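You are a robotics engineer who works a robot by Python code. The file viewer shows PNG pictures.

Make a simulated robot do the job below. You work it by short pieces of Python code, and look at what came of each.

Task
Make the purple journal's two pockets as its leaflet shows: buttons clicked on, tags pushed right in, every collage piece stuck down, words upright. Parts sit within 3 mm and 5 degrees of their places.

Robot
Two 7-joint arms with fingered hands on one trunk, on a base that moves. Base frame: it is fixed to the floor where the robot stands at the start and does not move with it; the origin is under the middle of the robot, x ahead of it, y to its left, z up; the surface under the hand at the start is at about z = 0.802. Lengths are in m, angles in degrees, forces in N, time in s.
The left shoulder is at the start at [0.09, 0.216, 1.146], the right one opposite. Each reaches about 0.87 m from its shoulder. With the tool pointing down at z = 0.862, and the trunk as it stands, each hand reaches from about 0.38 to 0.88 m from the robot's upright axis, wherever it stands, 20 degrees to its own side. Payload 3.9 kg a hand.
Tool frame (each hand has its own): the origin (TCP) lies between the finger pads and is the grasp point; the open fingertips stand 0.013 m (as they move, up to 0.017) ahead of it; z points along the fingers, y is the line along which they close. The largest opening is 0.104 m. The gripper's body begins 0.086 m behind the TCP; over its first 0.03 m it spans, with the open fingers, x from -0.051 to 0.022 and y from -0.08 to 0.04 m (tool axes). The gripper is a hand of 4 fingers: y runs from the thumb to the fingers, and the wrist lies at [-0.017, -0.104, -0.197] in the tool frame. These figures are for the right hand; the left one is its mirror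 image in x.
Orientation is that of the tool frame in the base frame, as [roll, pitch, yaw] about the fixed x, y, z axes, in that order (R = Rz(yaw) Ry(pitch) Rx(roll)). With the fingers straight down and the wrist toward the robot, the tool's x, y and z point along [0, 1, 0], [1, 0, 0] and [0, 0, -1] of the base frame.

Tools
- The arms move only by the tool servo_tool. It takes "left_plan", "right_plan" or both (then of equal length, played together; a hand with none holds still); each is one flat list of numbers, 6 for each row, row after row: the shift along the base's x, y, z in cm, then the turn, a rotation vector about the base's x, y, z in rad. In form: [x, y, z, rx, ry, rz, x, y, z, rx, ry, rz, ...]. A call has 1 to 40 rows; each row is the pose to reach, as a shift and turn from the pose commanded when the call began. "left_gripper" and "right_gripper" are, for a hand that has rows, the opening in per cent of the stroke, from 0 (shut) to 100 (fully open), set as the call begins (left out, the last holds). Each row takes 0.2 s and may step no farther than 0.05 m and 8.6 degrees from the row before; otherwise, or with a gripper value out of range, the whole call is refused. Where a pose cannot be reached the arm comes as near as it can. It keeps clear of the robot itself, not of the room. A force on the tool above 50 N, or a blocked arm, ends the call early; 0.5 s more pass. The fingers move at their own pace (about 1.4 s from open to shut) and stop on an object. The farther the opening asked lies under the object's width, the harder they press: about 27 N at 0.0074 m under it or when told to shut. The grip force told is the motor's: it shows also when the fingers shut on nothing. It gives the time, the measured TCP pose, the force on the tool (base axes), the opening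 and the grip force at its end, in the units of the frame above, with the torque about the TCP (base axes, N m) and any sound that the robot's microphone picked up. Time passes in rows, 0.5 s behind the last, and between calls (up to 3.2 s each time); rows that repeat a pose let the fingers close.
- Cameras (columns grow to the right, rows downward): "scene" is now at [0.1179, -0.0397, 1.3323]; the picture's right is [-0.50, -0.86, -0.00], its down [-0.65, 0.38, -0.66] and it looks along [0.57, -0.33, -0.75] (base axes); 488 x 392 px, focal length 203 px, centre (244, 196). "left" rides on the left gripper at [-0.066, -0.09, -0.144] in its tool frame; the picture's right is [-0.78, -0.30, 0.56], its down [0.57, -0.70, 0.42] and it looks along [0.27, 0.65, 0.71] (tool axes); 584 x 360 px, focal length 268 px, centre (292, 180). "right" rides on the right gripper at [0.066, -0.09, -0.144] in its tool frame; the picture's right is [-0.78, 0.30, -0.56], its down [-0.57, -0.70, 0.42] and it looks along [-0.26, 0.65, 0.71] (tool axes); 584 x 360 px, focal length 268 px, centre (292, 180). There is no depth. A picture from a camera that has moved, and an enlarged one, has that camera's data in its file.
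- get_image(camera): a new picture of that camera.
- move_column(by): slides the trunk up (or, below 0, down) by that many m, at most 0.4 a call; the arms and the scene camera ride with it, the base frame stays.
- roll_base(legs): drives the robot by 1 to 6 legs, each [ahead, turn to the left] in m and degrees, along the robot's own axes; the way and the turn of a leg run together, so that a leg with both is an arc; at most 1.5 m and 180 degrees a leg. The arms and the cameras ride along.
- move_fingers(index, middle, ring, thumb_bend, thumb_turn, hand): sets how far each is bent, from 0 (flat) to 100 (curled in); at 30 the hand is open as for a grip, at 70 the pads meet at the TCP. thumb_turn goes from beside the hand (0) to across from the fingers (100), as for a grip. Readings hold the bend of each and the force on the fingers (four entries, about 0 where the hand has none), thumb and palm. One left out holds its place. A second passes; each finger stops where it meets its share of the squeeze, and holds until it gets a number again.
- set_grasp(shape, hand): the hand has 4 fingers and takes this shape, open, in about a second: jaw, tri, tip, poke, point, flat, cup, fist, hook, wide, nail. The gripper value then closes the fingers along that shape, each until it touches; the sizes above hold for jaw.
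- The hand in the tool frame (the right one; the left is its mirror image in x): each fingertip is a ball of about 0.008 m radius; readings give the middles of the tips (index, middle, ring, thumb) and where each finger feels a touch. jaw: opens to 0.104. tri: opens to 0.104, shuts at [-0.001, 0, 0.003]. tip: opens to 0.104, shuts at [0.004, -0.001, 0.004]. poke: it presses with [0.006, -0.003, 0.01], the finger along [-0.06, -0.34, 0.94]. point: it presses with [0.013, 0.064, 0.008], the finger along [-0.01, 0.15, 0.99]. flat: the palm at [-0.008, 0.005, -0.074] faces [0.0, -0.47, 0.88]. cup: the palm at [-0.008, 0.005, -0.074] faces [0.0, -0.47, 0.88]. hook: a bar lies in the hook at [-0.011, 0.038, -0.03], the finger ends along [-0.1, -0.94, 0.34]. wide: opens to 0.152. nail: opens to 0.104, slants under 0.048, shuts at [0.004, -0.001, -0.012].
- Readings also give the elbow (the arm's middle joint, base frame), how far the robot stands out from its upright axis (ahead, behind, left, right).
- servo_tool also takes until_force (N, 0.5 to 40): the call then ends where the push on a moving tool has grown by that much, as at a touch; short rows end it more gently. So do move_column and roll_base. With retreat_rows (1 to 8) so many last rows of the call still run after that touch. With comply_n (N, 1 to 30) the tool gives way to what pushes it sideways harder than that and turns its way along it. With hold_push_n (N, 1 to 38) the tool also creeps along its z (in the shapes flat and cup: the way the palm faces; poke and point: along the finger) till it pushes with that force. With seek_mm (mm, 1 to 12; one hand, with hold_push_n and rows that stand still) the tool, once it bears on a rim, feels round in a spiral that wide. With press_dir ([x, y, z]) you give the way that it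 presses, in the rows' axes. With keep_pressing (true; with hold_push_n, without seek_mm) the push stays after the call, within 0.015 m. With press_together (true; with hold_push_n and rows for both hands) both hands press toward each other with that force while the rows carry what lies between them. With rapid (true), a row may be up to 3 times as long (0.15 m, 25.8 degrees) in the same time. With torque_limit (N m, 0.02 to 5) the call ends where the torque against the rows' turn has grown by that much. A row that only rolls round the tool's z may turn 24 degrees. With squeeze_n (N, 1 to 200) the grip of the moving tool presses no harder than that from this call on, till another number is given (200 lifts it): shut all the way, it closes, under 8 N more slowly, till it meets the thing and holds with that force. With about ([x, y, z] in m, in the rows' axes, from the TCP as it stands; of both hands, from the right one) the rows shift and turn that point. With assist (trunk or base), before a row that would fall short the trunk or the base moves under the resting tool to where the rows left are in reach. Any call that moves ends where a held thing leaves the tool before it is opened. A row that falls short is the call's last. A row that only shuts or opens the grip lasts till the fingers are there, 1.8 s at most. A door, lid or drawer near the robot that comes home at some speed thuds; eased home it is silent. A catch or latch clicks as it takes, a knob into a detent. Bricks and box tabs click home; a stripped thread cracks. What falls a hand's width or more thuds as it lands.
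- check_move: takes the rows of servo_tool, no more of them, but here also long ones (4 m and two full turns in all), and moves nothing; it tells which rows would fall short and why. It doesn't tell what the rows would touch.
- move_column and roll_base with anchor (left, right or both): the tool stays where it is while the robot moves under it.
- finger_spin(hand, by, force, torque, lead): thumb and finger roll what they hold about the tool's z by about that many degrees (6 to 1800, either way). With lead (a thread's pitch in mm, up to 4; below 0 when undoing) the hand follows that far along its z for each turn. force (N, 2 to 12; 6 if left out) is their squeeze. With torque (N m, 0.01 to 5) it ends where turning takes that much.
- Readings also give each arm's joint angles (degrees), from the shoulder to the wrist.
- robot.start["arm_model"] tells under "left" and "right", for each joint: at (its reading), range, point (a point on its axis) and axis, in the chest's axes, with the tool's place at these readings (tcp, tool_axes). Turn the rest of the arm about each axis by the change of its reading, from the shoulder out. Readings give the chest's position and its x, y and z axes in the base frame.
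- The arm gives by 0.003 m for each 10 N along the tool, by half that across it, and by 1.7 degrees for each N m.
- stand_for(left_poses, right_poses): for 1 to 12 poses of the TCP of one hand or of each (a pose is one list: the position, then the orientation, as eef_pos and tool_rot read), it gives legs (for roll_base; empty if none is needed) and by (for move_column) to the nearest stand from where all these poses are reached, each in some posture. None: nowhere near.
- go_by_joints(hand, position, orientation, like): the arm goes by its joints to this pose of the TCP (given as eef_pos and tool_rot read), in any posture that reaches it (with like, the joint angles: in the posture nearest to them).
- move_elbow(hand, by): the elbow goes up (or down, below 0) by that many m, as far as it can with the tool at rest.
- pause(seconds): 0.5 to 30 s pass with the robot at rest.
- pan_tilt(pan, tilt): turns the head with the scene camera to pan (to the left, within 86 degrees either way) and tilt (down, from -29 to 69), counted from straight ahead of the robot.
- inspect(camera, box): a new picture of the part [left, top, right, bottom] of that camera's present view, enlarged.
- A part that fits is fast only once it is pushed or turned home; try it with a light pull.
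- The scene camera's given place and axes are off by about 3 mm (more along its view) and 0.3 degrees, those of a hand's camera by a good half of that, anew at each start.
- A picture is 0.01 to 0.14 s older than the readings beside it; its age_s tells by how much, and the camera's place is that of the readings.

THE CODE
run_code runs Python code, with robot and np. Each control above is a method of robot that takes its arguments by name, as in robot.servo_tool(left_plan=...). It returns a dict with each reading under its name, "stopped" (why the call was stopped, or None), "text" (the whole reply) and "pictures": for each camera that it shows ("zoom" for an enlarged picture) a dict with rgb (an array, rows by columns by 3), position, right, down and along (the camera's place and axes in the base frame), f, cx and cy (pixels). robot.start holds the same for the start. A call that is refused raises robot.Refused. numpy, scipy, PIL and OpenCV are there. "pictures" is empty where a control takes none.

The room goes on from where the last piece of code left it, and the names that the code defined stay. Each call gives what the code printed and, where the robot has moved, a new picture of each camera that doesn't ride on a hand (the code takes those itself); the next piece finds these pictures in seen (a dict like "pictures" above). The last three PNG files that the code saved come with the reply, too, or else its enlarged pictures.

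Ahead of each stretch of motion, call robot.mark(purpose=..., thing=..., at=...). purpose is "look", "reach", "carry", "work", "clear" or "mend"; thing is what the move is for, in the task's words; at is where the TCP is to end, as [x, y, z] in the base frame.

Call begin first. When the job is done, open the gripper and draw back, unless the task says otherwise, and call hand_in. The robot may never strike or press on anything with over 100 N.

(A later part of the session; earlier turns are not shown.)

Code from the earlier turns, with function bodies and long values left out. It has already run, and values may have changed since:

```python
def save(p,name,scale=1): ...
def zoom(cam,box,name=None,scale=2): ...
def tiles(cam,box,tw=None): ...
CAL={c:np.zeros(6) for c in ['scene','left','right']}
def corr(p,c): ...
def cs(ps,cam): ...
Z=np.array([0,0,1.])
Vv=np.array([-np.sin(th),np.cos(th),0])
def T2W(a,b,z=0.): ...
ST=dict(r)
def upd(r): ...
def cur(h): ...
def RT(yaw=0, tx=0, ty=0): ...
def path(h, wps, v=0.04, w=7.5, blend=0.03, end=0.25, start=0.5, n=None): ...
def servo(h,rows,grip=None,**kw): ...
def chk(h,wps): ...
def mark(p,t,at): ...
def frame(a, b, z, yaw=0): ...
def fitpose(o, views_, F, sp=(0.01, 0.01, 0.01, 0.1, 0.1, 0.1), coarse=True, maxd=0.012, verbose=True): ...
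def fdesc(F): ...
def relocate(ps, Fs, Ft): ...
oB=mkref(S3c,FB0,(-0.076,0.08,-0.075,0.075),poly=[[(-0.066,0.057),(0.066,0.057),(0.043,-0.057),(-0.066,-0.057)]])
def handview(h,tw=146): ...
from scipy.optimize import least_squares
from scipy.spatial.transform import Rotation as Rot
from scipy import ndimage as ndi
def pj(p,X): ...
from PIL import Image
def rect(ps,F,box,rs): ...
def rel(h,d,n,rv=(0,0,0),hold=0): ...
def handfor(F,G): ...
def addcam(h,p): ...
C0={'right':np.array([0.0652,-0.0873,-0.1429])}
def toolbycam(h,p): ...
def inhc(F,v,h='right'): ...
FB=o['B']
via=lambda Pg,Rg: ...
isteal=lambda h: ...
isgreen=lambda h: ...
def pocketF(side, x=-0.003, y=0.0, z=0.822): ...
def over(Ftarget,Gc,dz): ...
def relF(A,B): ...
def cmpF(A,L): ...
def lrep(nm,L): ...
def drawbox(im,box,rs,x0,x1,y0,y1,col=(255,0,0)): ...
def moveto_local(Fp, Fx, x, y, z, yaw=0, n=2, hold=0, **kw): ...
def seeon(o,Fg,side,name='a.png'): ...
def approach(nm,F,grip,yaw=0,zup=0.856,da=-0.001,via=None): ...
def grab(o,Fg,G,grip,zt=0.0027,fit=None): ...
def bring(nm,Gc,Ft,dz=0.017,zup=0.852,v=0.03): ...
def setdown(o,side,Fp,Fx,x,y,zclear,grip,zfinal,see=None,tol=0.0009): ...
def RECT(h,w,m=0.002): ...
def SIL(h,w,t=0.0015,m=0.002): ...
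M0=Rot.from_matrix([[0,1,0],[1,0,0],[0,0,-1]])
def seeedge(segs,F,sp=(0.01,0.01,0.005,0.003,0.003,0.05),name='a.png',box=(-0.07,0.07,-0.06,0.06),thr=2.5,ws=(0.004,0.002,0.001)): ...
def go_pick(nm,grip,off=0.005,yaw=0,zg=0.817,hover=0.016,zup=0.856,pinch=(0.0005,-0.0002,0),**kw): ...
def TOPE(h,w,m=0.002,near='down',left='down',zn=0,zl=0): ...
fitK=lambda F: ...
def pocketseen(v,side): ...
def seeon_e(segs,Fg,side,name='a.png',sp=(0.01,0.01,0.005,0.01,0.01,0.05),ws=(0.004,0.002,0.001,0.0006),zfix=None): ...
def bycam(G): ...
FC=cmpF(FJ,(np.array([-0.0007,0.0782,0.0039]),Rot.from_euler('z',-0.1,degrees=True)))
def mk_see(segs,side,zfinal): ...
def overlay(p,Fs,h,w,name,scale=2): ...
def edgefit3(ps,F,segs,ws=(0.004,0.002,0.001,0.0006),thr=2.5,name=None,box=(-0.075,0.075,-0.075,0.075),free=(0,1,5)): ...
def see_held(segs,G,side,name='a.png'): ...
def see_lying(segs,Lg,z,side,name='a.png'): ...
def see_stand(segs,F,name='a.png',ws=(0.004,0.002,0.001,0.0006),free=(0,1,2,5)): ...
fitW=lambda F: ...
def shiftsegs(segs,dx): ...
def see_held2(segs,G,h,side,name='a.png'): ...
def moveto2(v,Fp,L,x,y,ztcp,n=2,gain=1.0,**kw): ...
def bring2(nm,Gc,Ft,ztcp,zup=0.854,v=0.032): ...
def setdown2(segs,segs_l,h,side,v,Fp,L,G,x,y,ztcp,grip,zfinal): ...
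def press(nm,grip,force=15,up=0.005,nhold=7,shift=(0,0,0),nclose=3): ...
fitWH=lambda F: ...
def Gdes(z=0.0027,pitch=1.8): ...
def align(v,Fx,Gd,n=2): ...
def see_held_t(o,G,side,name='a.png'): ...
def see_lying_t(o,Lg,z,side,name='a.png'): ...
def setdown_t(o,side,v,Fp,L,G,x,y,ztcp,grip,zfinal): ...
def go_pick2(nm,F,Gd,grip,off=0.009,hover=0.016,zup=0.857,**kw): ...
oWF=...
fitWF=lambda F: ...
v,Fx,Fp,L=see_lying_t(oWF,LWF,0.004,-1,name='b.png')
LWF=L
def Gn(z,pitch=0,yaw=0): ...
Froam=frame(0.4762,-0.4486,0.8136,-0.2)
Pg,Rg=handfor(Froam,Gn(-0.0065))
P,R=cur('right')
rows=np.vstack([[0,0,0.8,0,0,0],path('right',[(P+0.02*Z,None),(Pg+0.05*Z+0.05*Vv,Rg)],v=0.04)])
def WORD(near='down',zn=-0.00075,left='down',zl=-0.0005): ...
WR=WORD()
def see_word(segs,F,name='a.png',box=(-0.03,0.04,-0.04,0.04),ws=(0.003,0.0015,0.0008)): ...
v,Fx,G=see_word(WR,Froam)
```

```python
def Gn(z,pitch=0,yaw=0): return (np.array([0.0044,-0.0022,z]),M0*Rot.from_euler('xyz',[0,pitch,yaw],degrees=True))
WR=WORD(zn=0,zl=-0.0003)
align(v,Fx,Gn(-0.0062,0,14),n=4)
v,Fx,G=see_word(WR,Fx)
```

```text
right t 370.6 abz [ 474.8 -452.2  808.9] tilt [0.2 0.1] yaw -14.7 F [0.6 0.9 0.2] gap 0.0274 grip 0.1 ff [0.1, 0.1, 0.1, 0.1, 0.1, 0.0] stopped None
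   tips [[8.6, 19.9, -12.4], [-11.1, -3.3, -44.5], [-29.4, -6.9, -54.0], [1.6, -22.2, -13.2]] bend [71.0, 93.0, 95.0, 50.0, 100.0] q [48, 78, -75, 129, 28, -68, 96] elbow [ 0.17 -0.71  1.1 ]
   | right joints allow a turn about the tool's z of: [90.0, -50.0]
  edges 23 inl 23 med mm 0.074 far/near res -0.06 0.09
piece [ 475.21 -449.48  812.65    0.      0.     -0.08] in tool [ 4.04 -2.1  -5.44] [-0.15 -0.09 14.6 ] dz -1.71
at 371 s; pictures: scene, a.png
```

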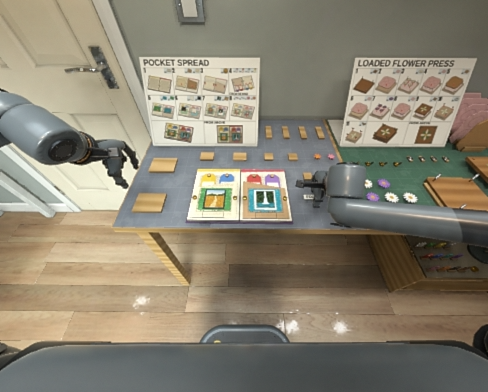

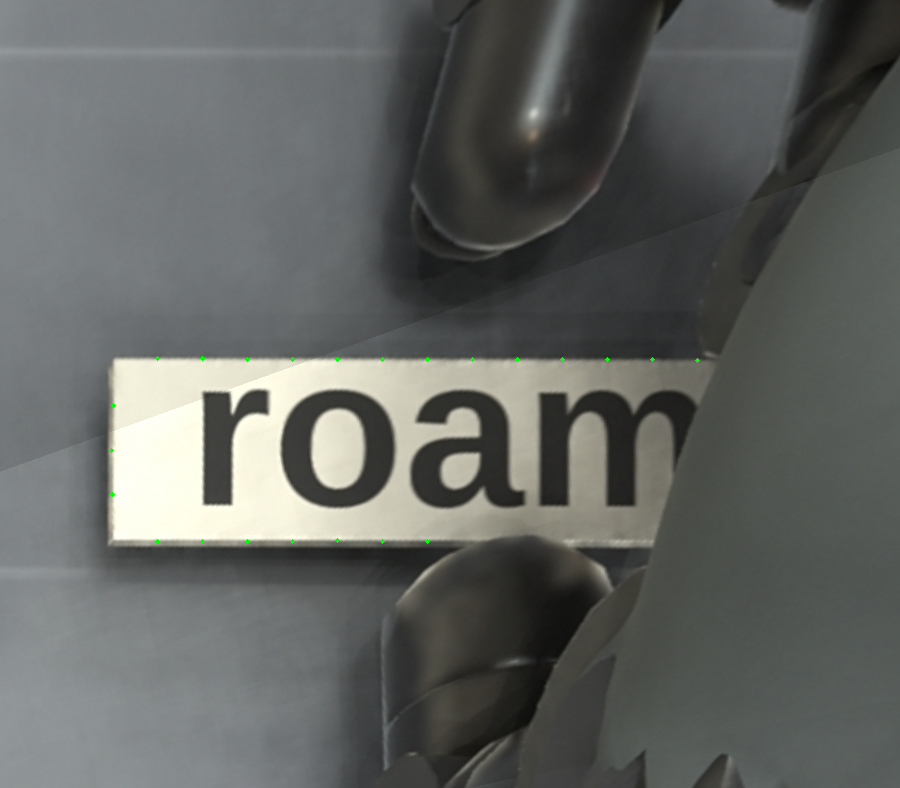

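```python
def gridheight(v,a,b):
    # true height of the camera over the mat, from the spacing of the mat's grid lines left of the hand
    F=frame(a,b,0.802,-0.2); rs=0.0001; box=(-0.075,0.095,0.036,0.046); im=rect(v,F,box,rs).astype(float).mean(2); pr=np.median(im,1)
    g=-ndi.gaussian_filter1d(pr,4,order=2)*16; from scipy.signal import find_peaks
    pk,_=find_peaks(g,height=1.5,distance=100); xs=[]
    for j in pk:
        if 1<j<len(g)-2: xs.append(box[1]-(j+0.5+0.5*(g[j-1]-g[j+1])/(g[j-1]-2*g[j]+g[j+1]))*rs)
    xs=np.array(xs); print('lines',np.round(xs*1000,2),np.round(g[pk],1))
    H=v[0]['position'][2]-0.802; out=[]
    for i in range(len(xs)):
        for j in range(i+1,len(xs)):
            d=xs[i]-xs[j]; k=round(d/0.05)
            if k>0 and abs(d/k-0.05)<0.0008: out.append((k,H*0.05*k/d))
    print([(k,round((h+C0['right'][2]-0.0115)*1000,2)) for k,h in out],'= top of a piece on its stand, in tool z')
gridheight(v,0.4762,-0.4486)
```

```text
lines [ 92.26  42.39  -7.47 -38.36 -57.43 -72.1 ] [ 5.2  5.3  5.6  2.5  4.9 28.6]
[(1, np.float64(-5.57)), (2, np.float64(-5.56)), (3, np.float64(-5.66)), (1, np.float64(-5.55)), (2, np.float64(-5.7)), (1, np.float64(-5.85))] = top of a piece on its stand, in tool z
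at 371 s; pictures: none, as the robot has not moved
```

```python
r=servo('right',rel('right',-0.0007*Z,1,hold=3),grip=0,squeeze_n=5)
print([l for l in ST['text'].split('\n') if 'right_touch' in l])
v,Fx,G=see_word(WR,Fx); gridheight(v,0.4762,-0.4486)
z=zoom('right',[220,170,340,290],'b.png',2)
```

```text
right t 372.9 abz [ 474.8 -452.2  808.4] tilt [0.2 0.1] yaw -14.6 F [-0.3  0.2  0.9] gap 0.0073 grip 3.1 ff [5.0, 0.0, 0.0, 0.0, 3.0, 0.0] stopped None
   tips [[7.8, 8.0, -10.8], [-11.5, -2.8, -54.8], [-30.5, -6.4, -60.8], [-0.3, -16.2, -12.9]] bend [75.0, 99.0, 100.0, 50.0, 100.0] q [48, 78, -75, 129, 27, -67, 96] elbow [ 0.17 -0.71  1.1 ]
   | right joints allow a turn about the tool's z of: [90.0, -50.0]
['right_touch: [[0.0059, 0.0043, -0.0055], -, -, [0.0015, -0.0111, -0.0047]]']
  edges 22 inl 22 med mm 0.099 far/near res -0.03 0.15
piece [ 474.22 -449.11  813.16    0.      0.     -0.27] in tool [ 3.83 -3.43 -5.43] [-0.09 -0.07 14.26] dz -0.68
lines [ 93.74  56.21  43.49  -6.75 -57.09 -71.89] [ 5.2  1.7  5.2  5.1  5.  29.6]
[(1, np.float64(-6.3)), (2, np.float64(-6.3)), (3, np.float64(-6.38)), (1, np.float64(-6.29)), (2, np.float64(-6.42)), (1, np.float64(-6.56))] = top of a piece on its stand, in tool z
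at 373 s; pictures: scene, a.png, b.png
```

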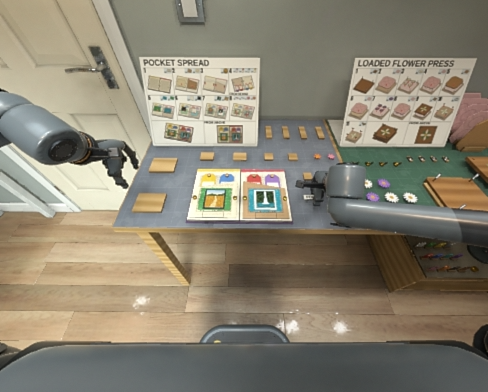

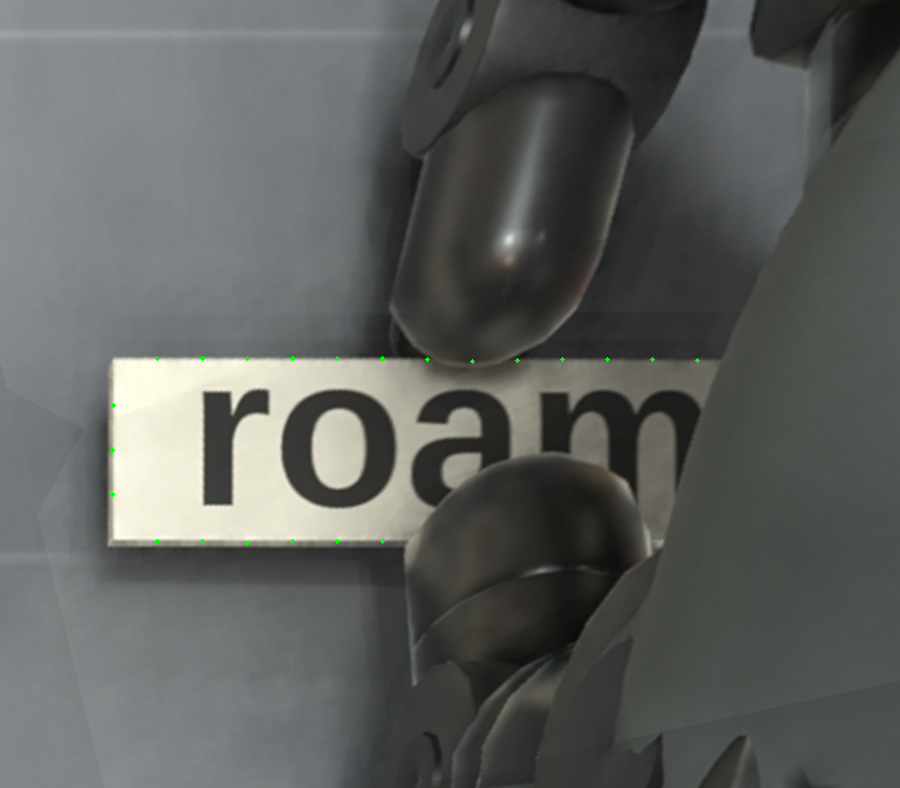

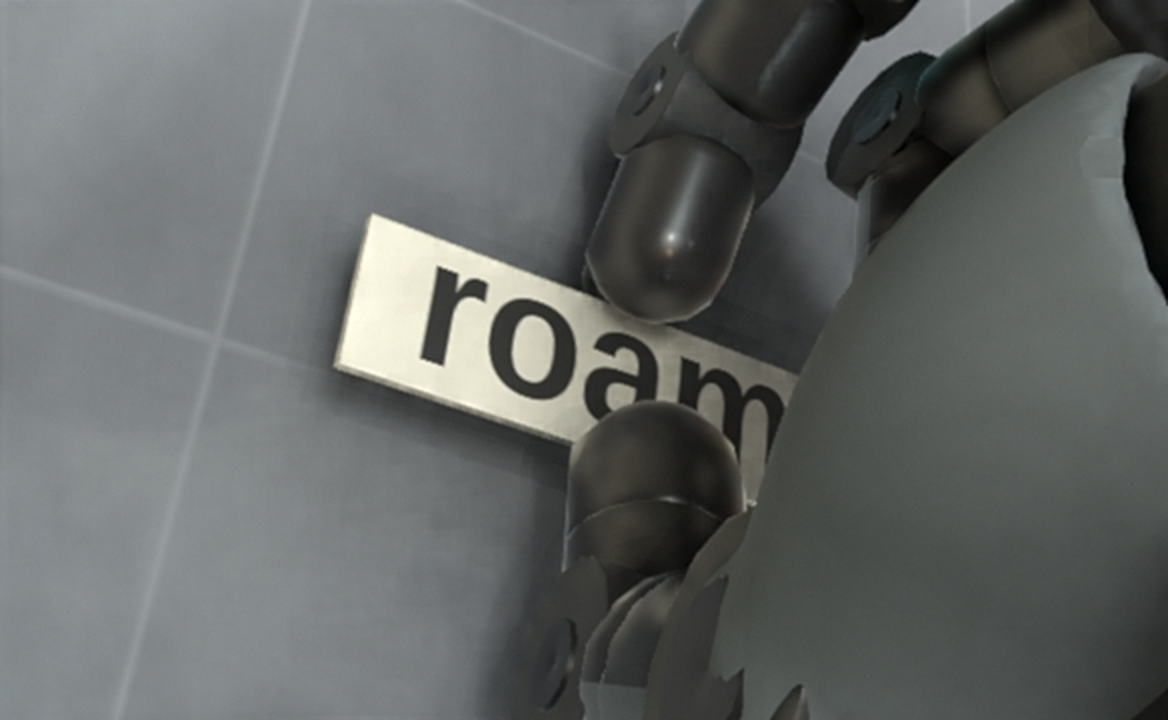

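```python
Gr=(np.array([0.00405,-0.00375,-0.006]),G[1])
def held_word(segs,G,name='a.png'):
    v=handview('right'); addcam('right',v[0]); T=toolbycam('right',v[0])
    Fx=edgefit3(v,cmpF(T,G),segs,ws=(0.002,0.001,0.0007),name=name,box=(-0.03,0.04,-0.04,0.04)); Gn_=inhc(Fx,v)
    print('in tool',np.round(Gn_[0]*1000,2),np.round((M0.inv()*Gn_[1]).as_euler('xyz',degrees=True),2),[l for l in ST['text'].split('\n') if 'right_touch' in l]); return v,Fx,Gn_
mark('carry','word roam',pocketF(1,x=-0.06,z=0.818)[0])
r=servo('right',np.array([[0,0,0.6,0,0,0],[0,0,1.4,0,0,0],[0,0,2.2,0,0,0]]))
v,Fx,G=held_word(WR,Gr)
```

```text
right t 373.9 abz [ 477.1 -454.2  828.1] tilt [0.2 0.1] yaw -14.6 F [ 0.3  0.9 -1.2] gap 0.0078 grip 3.1 ff [4.5, 0.0, 0.0, 0.1, 2.9, 0.1] stopped None
   tips [[7.8, 8.0, -10.8], [-11.7, -3.2, -53.4], [-30.3, -6.0, -59.8], [-0.3, -16.2, -12.9]] bend [75.0, 98.0, 99.0, 50.0, 100.0] q [49, 80, -74, 131, 31, -69, 94] elbow [ 0.17 -0.71  1.11]
   | right joints allow a turn about the tool's z of: [90.0, -60.0]
  edges 22 inl 22 med mm 0.107 far/near res -0.09 0.13
in tool [ 4.3  -3.77 -6.  ] [-0.09 -0.07 14.89] ['right_touch: [[0.0057, 0.004, -0.0059], -, -, [0.001, -0.0112, -0.005]]']
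at 374 s; pictures: scene, a.png
```

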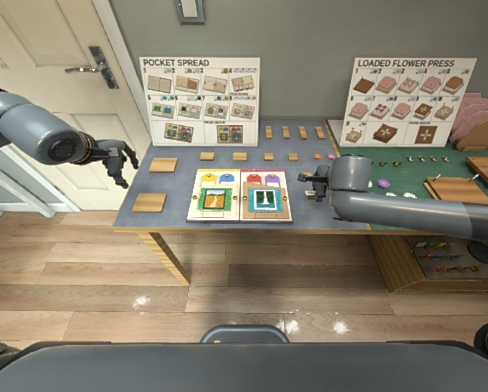

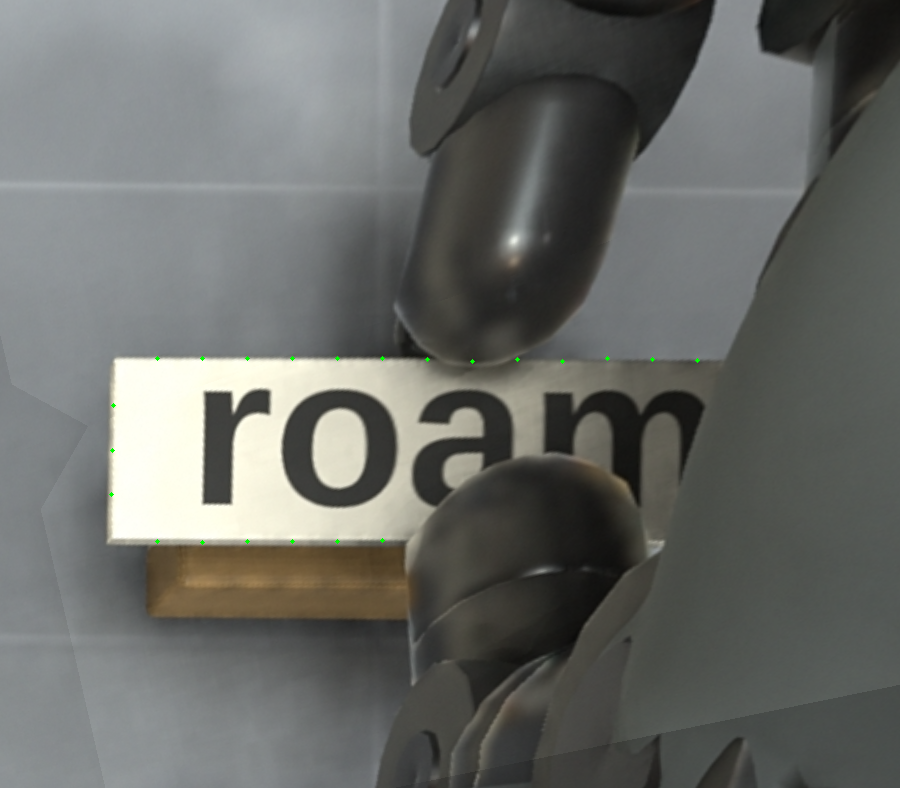

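```python
def bring3(nm,G,Ft,pitch,dz,zup=0.842):
    Fh=(Ft[0]+dz*Z,Ft[1]*Rot.from_euler('y',pitch,degrees=True)); H=handfor(Fh,G); P,R=cur('right'); mark('carry',nm,H[0]-dz*Z)
    P1=P.copy(); P1[2]=max(zup,P[2]); u=(H[0]-P)*[1,1,0]; u/=np.linalg.norm(u); P2=H[0]-0.018*u; P2[2]=max(zup,H[0][2]+0.004)
    wps=([(P1,None)] if P1[2]-P[2]>0.004 else [])+[(P2,H[1]),H]; print(chk('right',wps))
    return servo('right',path('right',wps,v=0.035,start=0.3,blend=0.02))
def see_held_w(segs,G,side,name='a.png'):
    v=handview('right'); addcam('right',v[0]); Fp=pocketseen(v,side); T=toolbycam('right',v[0])
    Fx=edgefit3(v,cmpF(T,G),segs,ws=(0.002,0.001,0.0007),name=name,box=(-0.04,0.07,-0.06,0.06)); Gn_=inhc(Fx,v); L=relF(Fp,Fx)
    print('in tool',np.round(Gn_[0]*1000,2),np.round((M0.inv()*Gn_[1]).as_euler('xyz',degrees=True),2),'TCP over pocket',round(relF(Fp,T)[0][2]*1000,1)); lrep('on pocket',L)
    return v,Fx,Fp,L,Gn_
r=bring3('word roam',G,pocketF(1,x=-0.060,z=0.8215),-3,0.009)
v,Fx,Fp,L,G=see_held_w(WR,G,1)
```

```text
every row is in reach
right fingertips at the last pose, as now bent (base frame): [[0.391, -0.191, 0.837], [0.37, -0.203, 0.878], [0.36, -0.219, 0.885], [0.365, -0.188, 0.838]]
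None
right t 376.8 abz [ 404.3 -138.9  826.4] tilt [-2.8  0.2] yaw -14.9 F [-0.7  0.   1.4] gap 0.004 grip 4.8 ff [0.0, 0.1, 0.1, 0.0, 0.0, 0.0] stopped None
   tips [[7.9, 3.7, -12.4], [-10.8, -3.2, -55.5], [-30.0, -4.6, -62.8], [-1.1, -12.2, -13.9]] bend [77.0, 99.0, 100.0, 50.0, 100.0] q [65, 22, -84, 114, 28, -106, 117] elbow [ 0.31 -0.48  1.01]
   | right joints allow a turn about the tool's z of: [50.0, -100.0]
  n [110] rms 0.079 x [ 0.07 -0.94 -0.28] [-0.07  0.04  0.03]
  edges 14 inl 8 med mm 0.152 far/near res -0.02 -0.06
in tool [ 4.74 -4.44 -6.  ] [-0.09 -0.07 14.06] TCP over pocket 6.0
on pocket [-61.15   1.42  11.87] [-0.07 -2.85 -0.45]
at 377 s; pictures: scene, a.png
```

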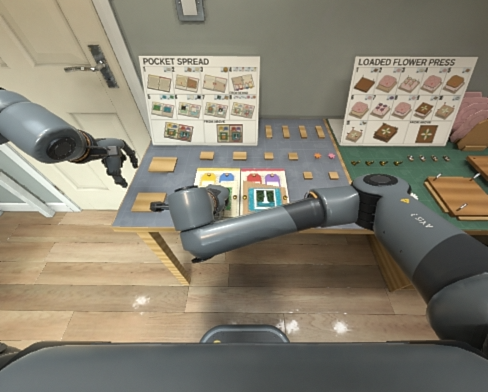

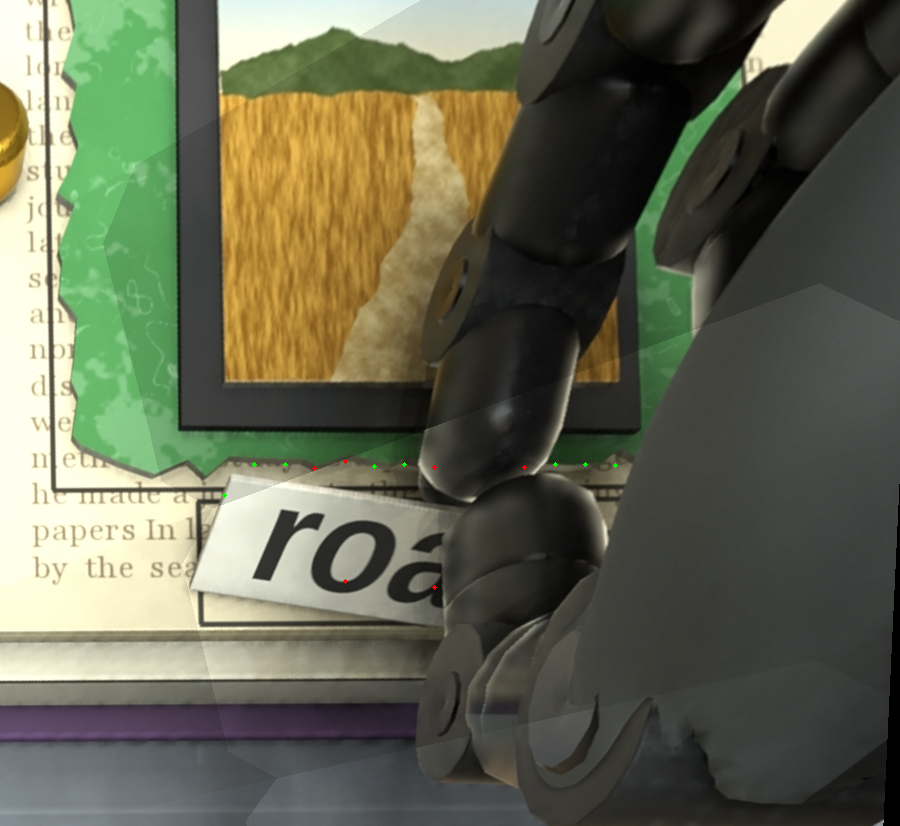

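```python
z=zoom('right',[200,170,360,330],'a.png',2)
z=zoom('scene',[170,185,260,250],'b.png',2)
save(robot.get_image(camera='left')['pictures']['left'],'c.png',2)
print(ST['text'])
```

```text
t: 376.8
left_eef_pos: [0.4637, 0.023, 0.9309]
left_tool_rot: [-179.9, -0.1, 86.9]
left_wrist_force: [0.9, 1.3, -0.7]
left_torque: [0.0, -0.02, 0.02]
left_finger_gap: 0.0541
left_gripper_force: 0.0
left_shape: tip
left_bend: [49.0, 93.0, 95.0, 50.0, 100.0]
left_finger forces: [0.0, 0.0, 0.0, 0.1, 0.1, 0.0]
left_fingertips: [[-0.01, 0.034, 0.004], [0.011, -0.0032, -0.0462], [0.03, -0.0069, -0.0535], [0.0, -0.0348, 0.0034]]
left_joint angles: [16.0, 100.0, -15.5, 116.3, -104.1, 55.4, -139.4]
left_elbow: [0.1019, 0.2636, 1.1723]
right_eef_pos: [0.3807, -0.1944, 0.8264]
right_tool_rot: [177.3, -0.6, 67.0]
right_wrist_force: [-0.7, 0.1, 1.4]
right_torque: [0.03, 0.0, 0.03]
right_finger_gap: 0.004
right_gripper_force: 4.8
right_shape: nail
right_bend: [77.0, 99.0, 100.0, 50.0, 100.0]
right_finger forces: [0.0, 0.1, 0.1, 0.0, 0.0, 0.0]
right_fingertips: [[0.0079, 0.0037, -0.0124], [-0.0108, -0.0032, -0.0555], [-0.03, -0.0046, -0.0628], [-0.0011, -0.0122, -0.0139]]
right_joint angles: [64.7, 21.5, -83.8, 113.9, 28.3, -105.9, 116.6]
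right_elbow: [0.2359, -0.5185, 1.0128]
right joints allow a turn about the tool's z of: [50.0, -100.0]
trunk travel left (down, up): [-0.575, 0.365]
robot x, y, heading: [-0.0831, -0.2233, -7.6]
stands out: [0.563, 0.242, 0.578, 0.311]
chest position: [-0.0794, -0.2236, 1.1213]
chest axes: [[0.9913, -0.1319, -0.0002], [0.1319, 0.9913, -0.0002], [0.0002, 0.0001, 1.0]]
head pan, tilt: [0.1, 51.9]
at 377 s; pictures: a.png, b.png, c.png
```

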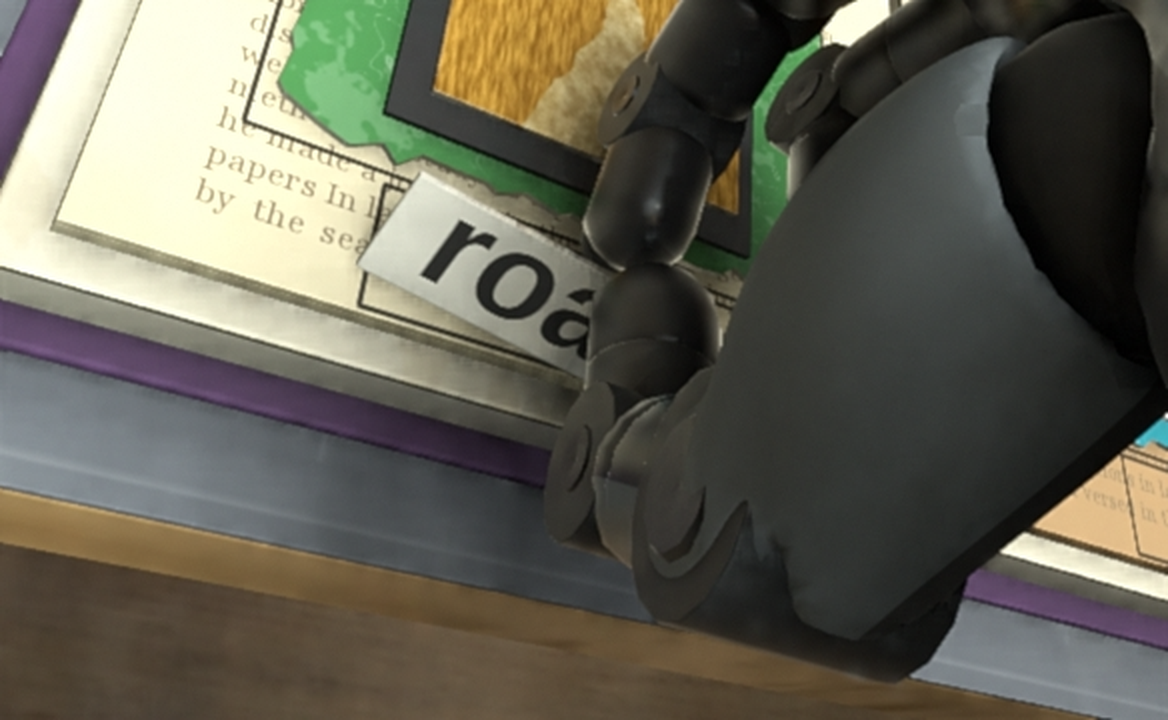

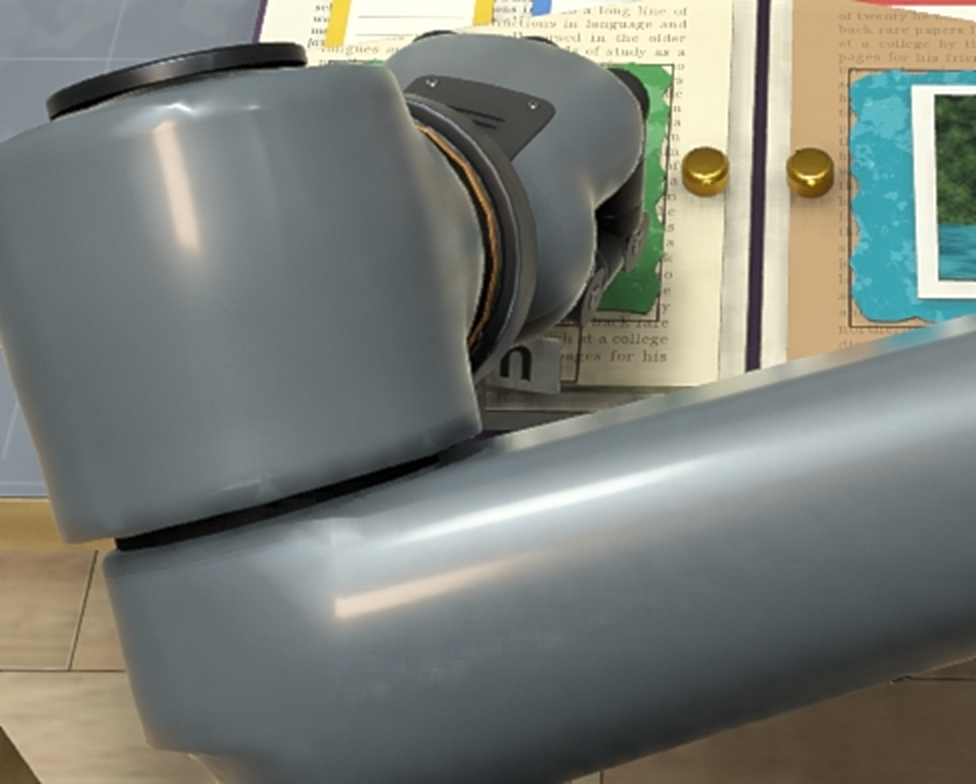

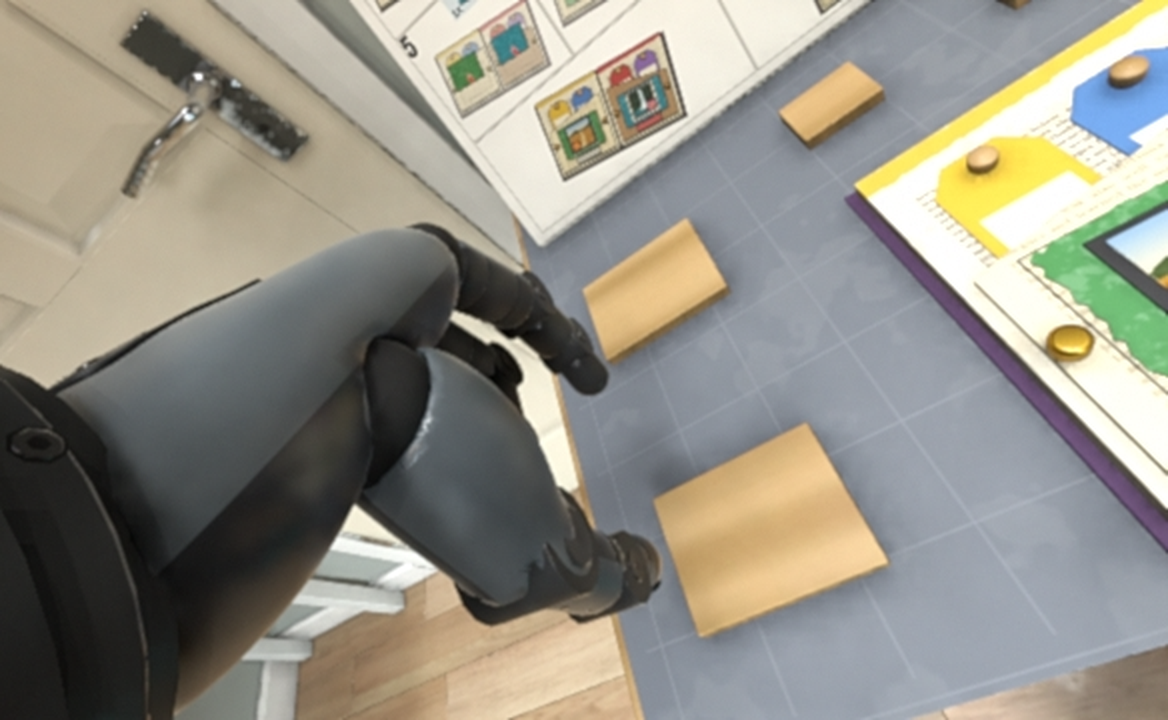

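```python
ph=corr(robot.inspect(camera='right',box=[200,170,360,330])['pictures']['zoom'],CAL['right'])
psn=corr(robot.inspect(camera='scene',box=[170,185,260,250])['pictures']['zoom'],CAL['scene'])
print(ph['rgb'].shape,psn['rgb'].shape)
ph2=relocate([ph],Fp,FC)[0]
Sx=cs(tiles('scene',[180,160,300,232],40),'scene'); Fb_=fitpose(oB,[Sx],FB,sp=(0.004,0.004,0.0005,0.002,0.002,0.003)); psn2=relocate([psn],Fb_,FB)[0]
obsP=[(ph2,(421,172),(0.008,0.03,0)),(ph2,(358,262),(-0.008,0.03,0)),(psn2,(561,339),(0.008,-0.03,0)),(psn2,(560,391),(-0.008,-0.03,0))]
lines=[(ph2,(598,266),0.008),(ph2,(584,376),-0.008)]
def res(x):
    F=cmpF(FC,(x[:3],Rot.from_rotvec(x[3:]))); out=[]
    for p,uv,q in obsP: out+=list(pj(p,F[0]+F[1].apply(q))[0]*2-np.array(uv))
    for p,uv,xx in lines:
        A,B=pj(p,F[0]+F[1].apply([[xx,0.03,0],[xx,0,0]]))[0]*2; e=(B-A)/np.linalg.norm(B-A); d=np.array(uv)-A; out.append(d[0]*e[1]-d[1]*e[0])
    return out
for p0 in (0,-0.5,0.5):
    s=least_squares(res,[-0.06,0,0.005,0,p0,0],x_scale=[1e-3]*3+[1e-2]*3); Lw=(s.x[:3],Rot.from_rotvec(s.x[3:])); lrep('word',Lw); print(np.round(s.fun,1))
    print(np.round((Lw[0]+Lw[1].apply([[0.008,0.03,0],[-0.008,0.03,0],[0.008,-0.03,0],[-0.008,-0.03,0]]))*1000,1))
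T=toolbycam('right',ph2); print('tips',np.round([relF(FC,(T[0]+T[1].apply(t),T[1]))[0]*1000 for t in np.array(ST['right_fingertips'])[[0,3]]],1))
```

```text
(360, 584, 3) (392, 488, 3)
  n [104] rms 0.103 x [0.36 0.42 0.22] [0.06 0.   0.11]
word [-56.8   -2.16  -5.32] [-26.4  -26.6  -10.36]
[-6.1 -0.7  5.5  1.6  4.9 -0.7 -5.6  6.3 -3.9 -0.3]
[[-39.1  21.9 -13.7]
 [-53.1  24.5 -20.8]
 [-60.5 -28.8  10.2]
 [-74.5 -26.2   3. ]]
word [-63.91   2.06   7.34] [ -1.74 -59.    -7.07]
[-0.7  0.4  0.   1.5 -0.2  2.  -1.   3.7 -1.6 -3.6]
[[-55.4  31.2  13.7]
 [-63.5  32.2   0. ]
 [-64.3 -28.1  14.7]
 [-72.5 -27.1   0.9]]
word [-56.8   -2.16  -5.32] [-26.4  -26.6  -10.36]
[-6.1 -0.7  5.5  1.6  4.9 -0.7 -5.6  6.3 -3.9 -0.3]
[[-39.1  21.9 -13.7]
 [-53.1  24.5 -20.8]
 [-60.5 -28.8  10.2]
 [-74.5 -26.2   3. ]]
tips [[-52.8   2.4  18.7]
 [-70.5  -2.3  19.3]]
at 377 s; pictures: 3208_zoom.png, 3209_zoom.png, 3210_zoom.png
```

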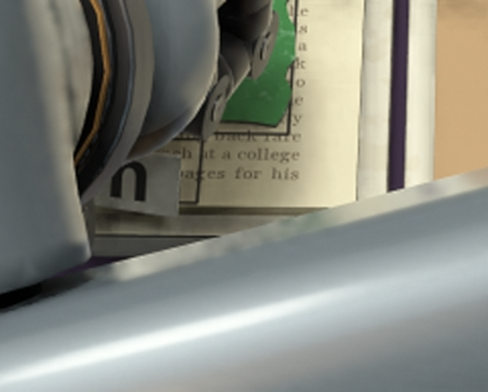

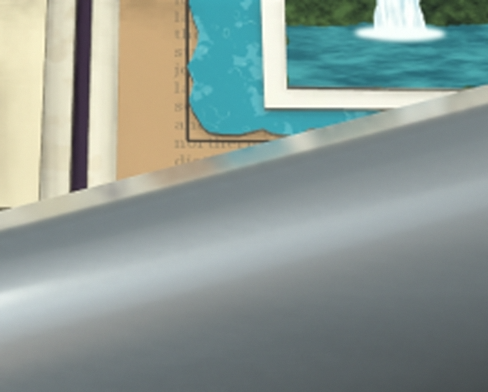

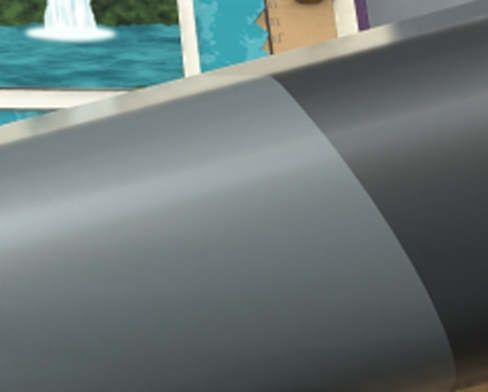

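```python
mark('mend','word roam',cur('right')[0])
r=servo('right',rel('right',[0,0,0],1,hold=1),grip=27)
v=handview('right'); addcam('right',v[0]); Fp=pocketseen(v,1)
Image.fromarray(rect(v,(Fp[0]+0.0015*Z,Fp[1]),(-0.09,-0.02,-0.05,0.05),0.0001)).save('a.png')
z=zoom('scene',[170,185,260,250],'b.png',2)
```

```text
right t 377.9 abz [ 404.2 -139.1  826.6] tilt [-2.7  0.3] yaw -14.8 F [-0.   0.8 -0.2] gap 0.0281 grip 0.1 ff [0.1, 0.0, 0.1, 0.1, 0.0, 0.0] stopped None
   tips [[8.0, 21.0, -12.4], [-10.7, -3.8, -45.6], [-29.2, -6.7, -53.7], [1.1, -21.9, -13.1]] bend [71.0, 93.0, 95.0, 50.0, 100.0] q [65, 22, -84, 114, 28, -106, 117] elbow [ 0.31 -0.48  1.01]
   | right joints allow a turn about the tool's z of: [50.0, -100.0]
  n [124] rms 0.07 x [ 0.18 -0.99 -0.26] [-0.08  0.03  0.03]
at 378 s; pictures: scene, a.png, b.png
```

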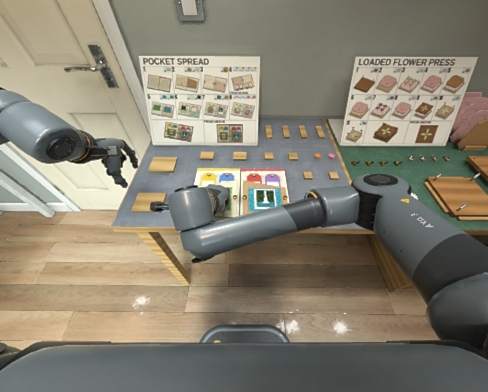

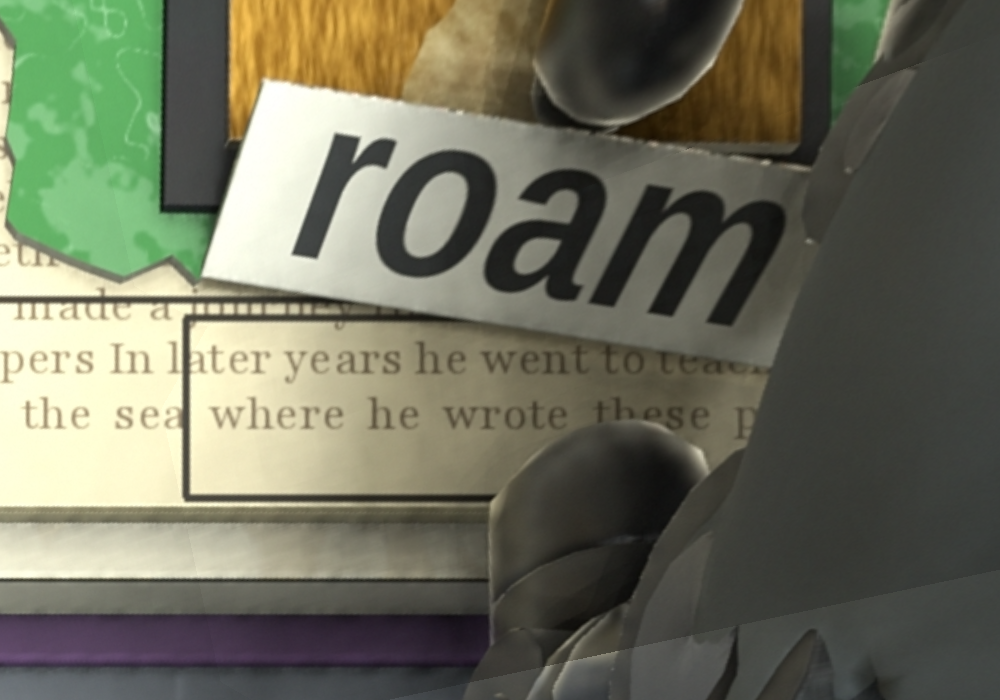

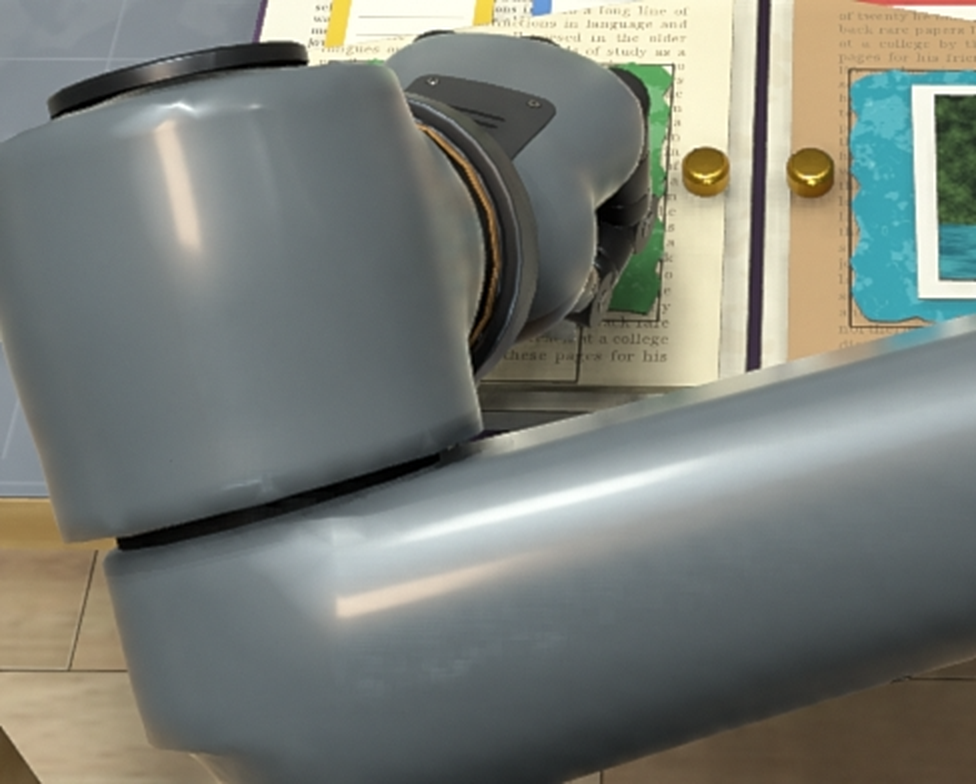

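```python
Cc=np.array(v[0]['position'])
def ray_local(px,py,box=(-0.09,-0.02,-0.05,0.05),rs=0.0001,z=0.0015):
    X=np.array([box[1]-py*rs,box[3]-px*rs,z]); C=relF(Fp,(Cc,Rot.identity()))[0]; return C,X
def onplane(q,C,z=0.0015): return (C+(q-C)*(z-C[2])/(q[2]-C[2]))[:2]
C,_=ray_local(0,0)
pts=[((265,80),(0.008,0.03,0)),((201,277),(-0.008,0.03,0))]; lns=[((810,172),0.008),((530,124),0.008),((770,366),-0.008),((500,323),-0.008)]
# letter corners from the flat view: r stem foot-left, m right foot-right, m left stem top-left
pts+=[((294,254),(-0.0049,0.0221,0)),((733,326),(-0.0049,-0.0221,0))]
def res(x):
    L=(x[:3],Rot.from_rotvec(x[3:])); out=[]
    for uv,q in pts: out+=list((onplane(L[0]+L[1].apply(q),C)-ray_local(*uv)[1][:2])*1000)
    for uv,xx in lns:
        A=onplane(L[0]+L[1].apply([xx,0.03,0]),C); B=onplane(L[0]+L[1].apply([xx,-0.03,0]),C); e=(B-A)/np.linalg.norm(B-A); d=ray_local(*uv)[1][:2]-A; out.append((d[0]*e[1]-d[1]*e[0])*1000)
    return out
s=least_squares(res,[-0.05,0,0.007,0,-1.0,0],x_scale=[1e-3]*3+[1e-2]*3); Lw=(s.x[:3],Rot.from_rotvec(s.x[3:])); lrep('word',Lw); print(np.round(s.fun,2))
print(np.round((Lw[0]+Lw[1].apply([[0.008,0.03,0],[-0.008,0.03,0],[0.008,-0.03,0],[-0.008,-0.03,0]]))*1000,1))
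T=toolbycam('right',v[0]); print('tips',np.round([relF(Fp,(T[0]+T[1].apply(t),T[1]))[0]*1000 for t in np.array(ST['right_fingertips'])[[0,3]]],1))
z=zoom('right',[260,180,330,240],'a.png',2)
```

```text
word [-47.09  -0.49   7.53] [  1.34 -46.82  -9.55]
[-0.11 -0.11  0.1  -0.06  0.04  0.15  0.11 -0.    0.18 -0.03 -0.18 -0.12]
[[-37.2  28.3  13.8]
 [-48.   30.1   2.2]
 [-46.2 -31.1  12.9]
 [-57.  -29.2   1.2]]
tips [[-36.   -1.8  19.7]
 [-79.3   2.3  18.3]]
at 378 s; pictures: a.png
```

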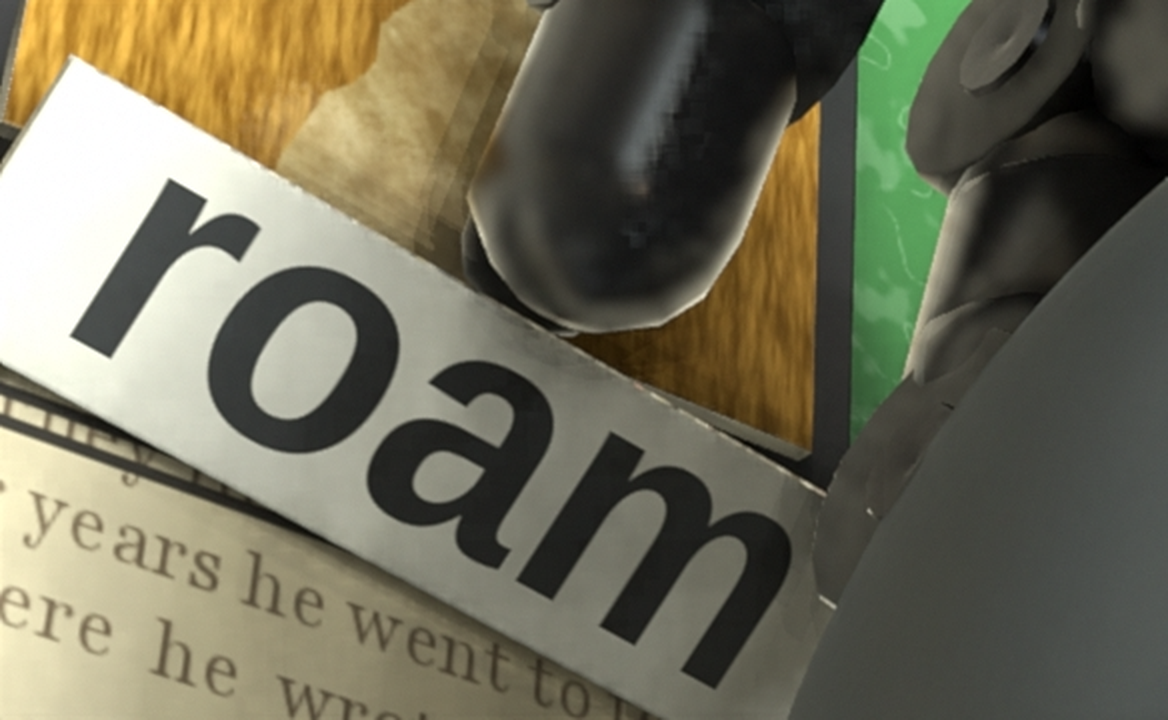

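```python
r=servo('right',rel('right',-0.0065*Z,3),until_force=3)
def wordpose(L0,name='a.png',segs=None):
    v=handview('right'); addcam('right',v[0]); Fp=pocketseen(v,1); T=toolbycam('right',v[0])
    print('tips',np.round([relF(Fp,(T[0]+T[1].apply(t),T[1]))[0]*1000 for t in np.array(ST['right_fingertips'])[[0,3]]],1).tolist(),'TCP',np.round(relF(Fp,T)[0]*1000,1))
    Image.fromarray(rect(v,(Fp[0]+0.0015*Z,Fp[1]),(-0.09,-0.02,-0.05,0.05),0.0001)).save(name)
    return v,Fp
v,Fp=wordpose(Lw)
```

```text
right t 378.9 abz [ 404.5 -139.5  819.8] tilt [-2.7  0.3] yaw -14.8 F [-0.7  0.2  0.5] gap 0.0281 grip 0.1 ff [0.1, 0.0, 0.0, 0.1, 0.1, 0.0] stopped None
   tips [[8.0, 21.0, -12.4], [-10.7, -3.8, -45.6], [-29.2, -6.7, -53.7], [1.1, -21.9, -13.1]] bend [71.0, 93.0, 95.0, 50.0, 100.0] q [64, 22, -84, 113, 28, -105, 117] elbow [ 0.31 -0.48  1.01]
   | right joints allow a turn about the tool's z of: [50.0, -100.0]
  n [114] rms 0.077 x [-0.17 -1.19  0.26] [-0.14  0.08 -0.03]
tips [[-35.5, -2.6, 12.4], [-78.7, 1.5, 11.0]] TCP [-57.2  -5.1  -1. ]
at 384 s; pictures: scene, a.png
```

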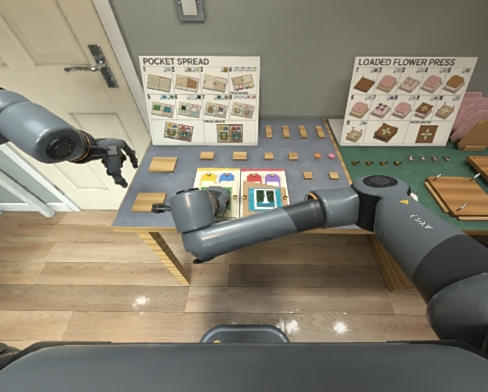

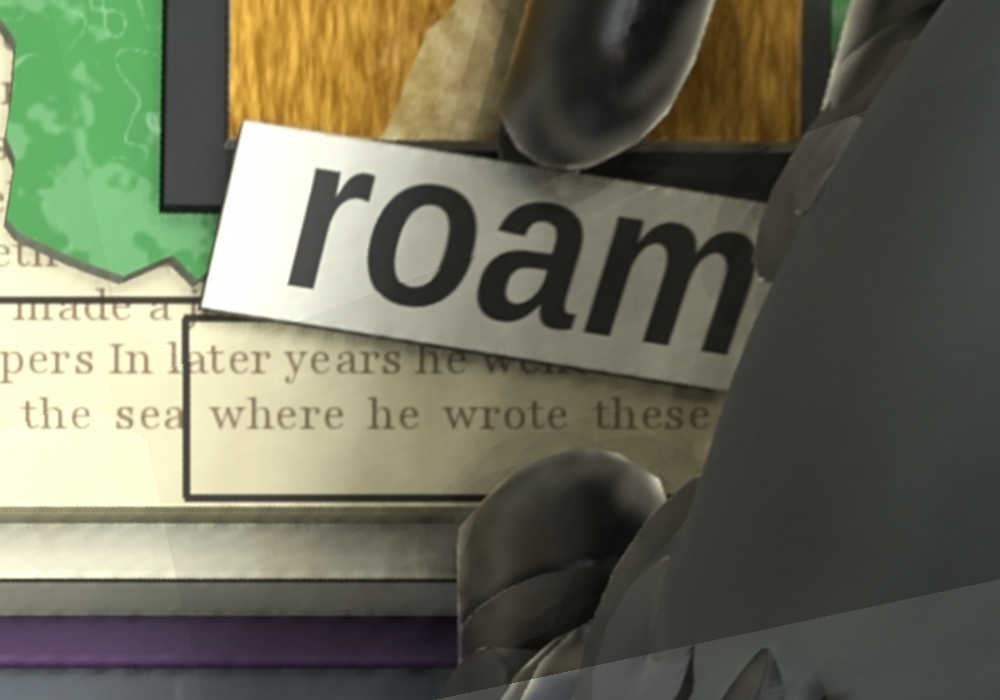

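```python
rv=-np.radians(2.0)*Vv
r=servo('right',rel('right',0.0007*Z,2,rv,hold=1),grip=14,squeeze_n=3)
v,Fp=wordpose(Lw)
```

```text
right t 388.3 abz [ 404.1 -139.2  820.2] tilt [-4.6  0.6] yaw -14.8 F [-0.3 -0.   0.2] gap 0.0166 grip 3.0 ff [0.0, 0.0, 0.0, 0.1, 0.0, 0.0] stopped None
   tips [[8.0, 13.1, -12.7], [-10.7, -4.2, -46.5], [-30.0, -7.1, -55.2], [1.1, -16.6, -13.5]] bend [74.0, 94.0, 96.0, 50.0, 100.0] q [64, 22, -86, 114, 26, -106, 118] elbow [ 0.3  -0.48  1.01]
   | right joints allow a turn about the tool's z of: [50.0, -100.0]
  n [97] rms 0.081 x [ 0.1   1.22 -0.35] [-0.04 -0.08  0.04]
tips [[-44.0, -0.3, 13.4], [-74.4, 0.5, 11.7]] TCP [-57.6  -4.7  -0.5]
at 389 s; pictures: scene, a.png
```

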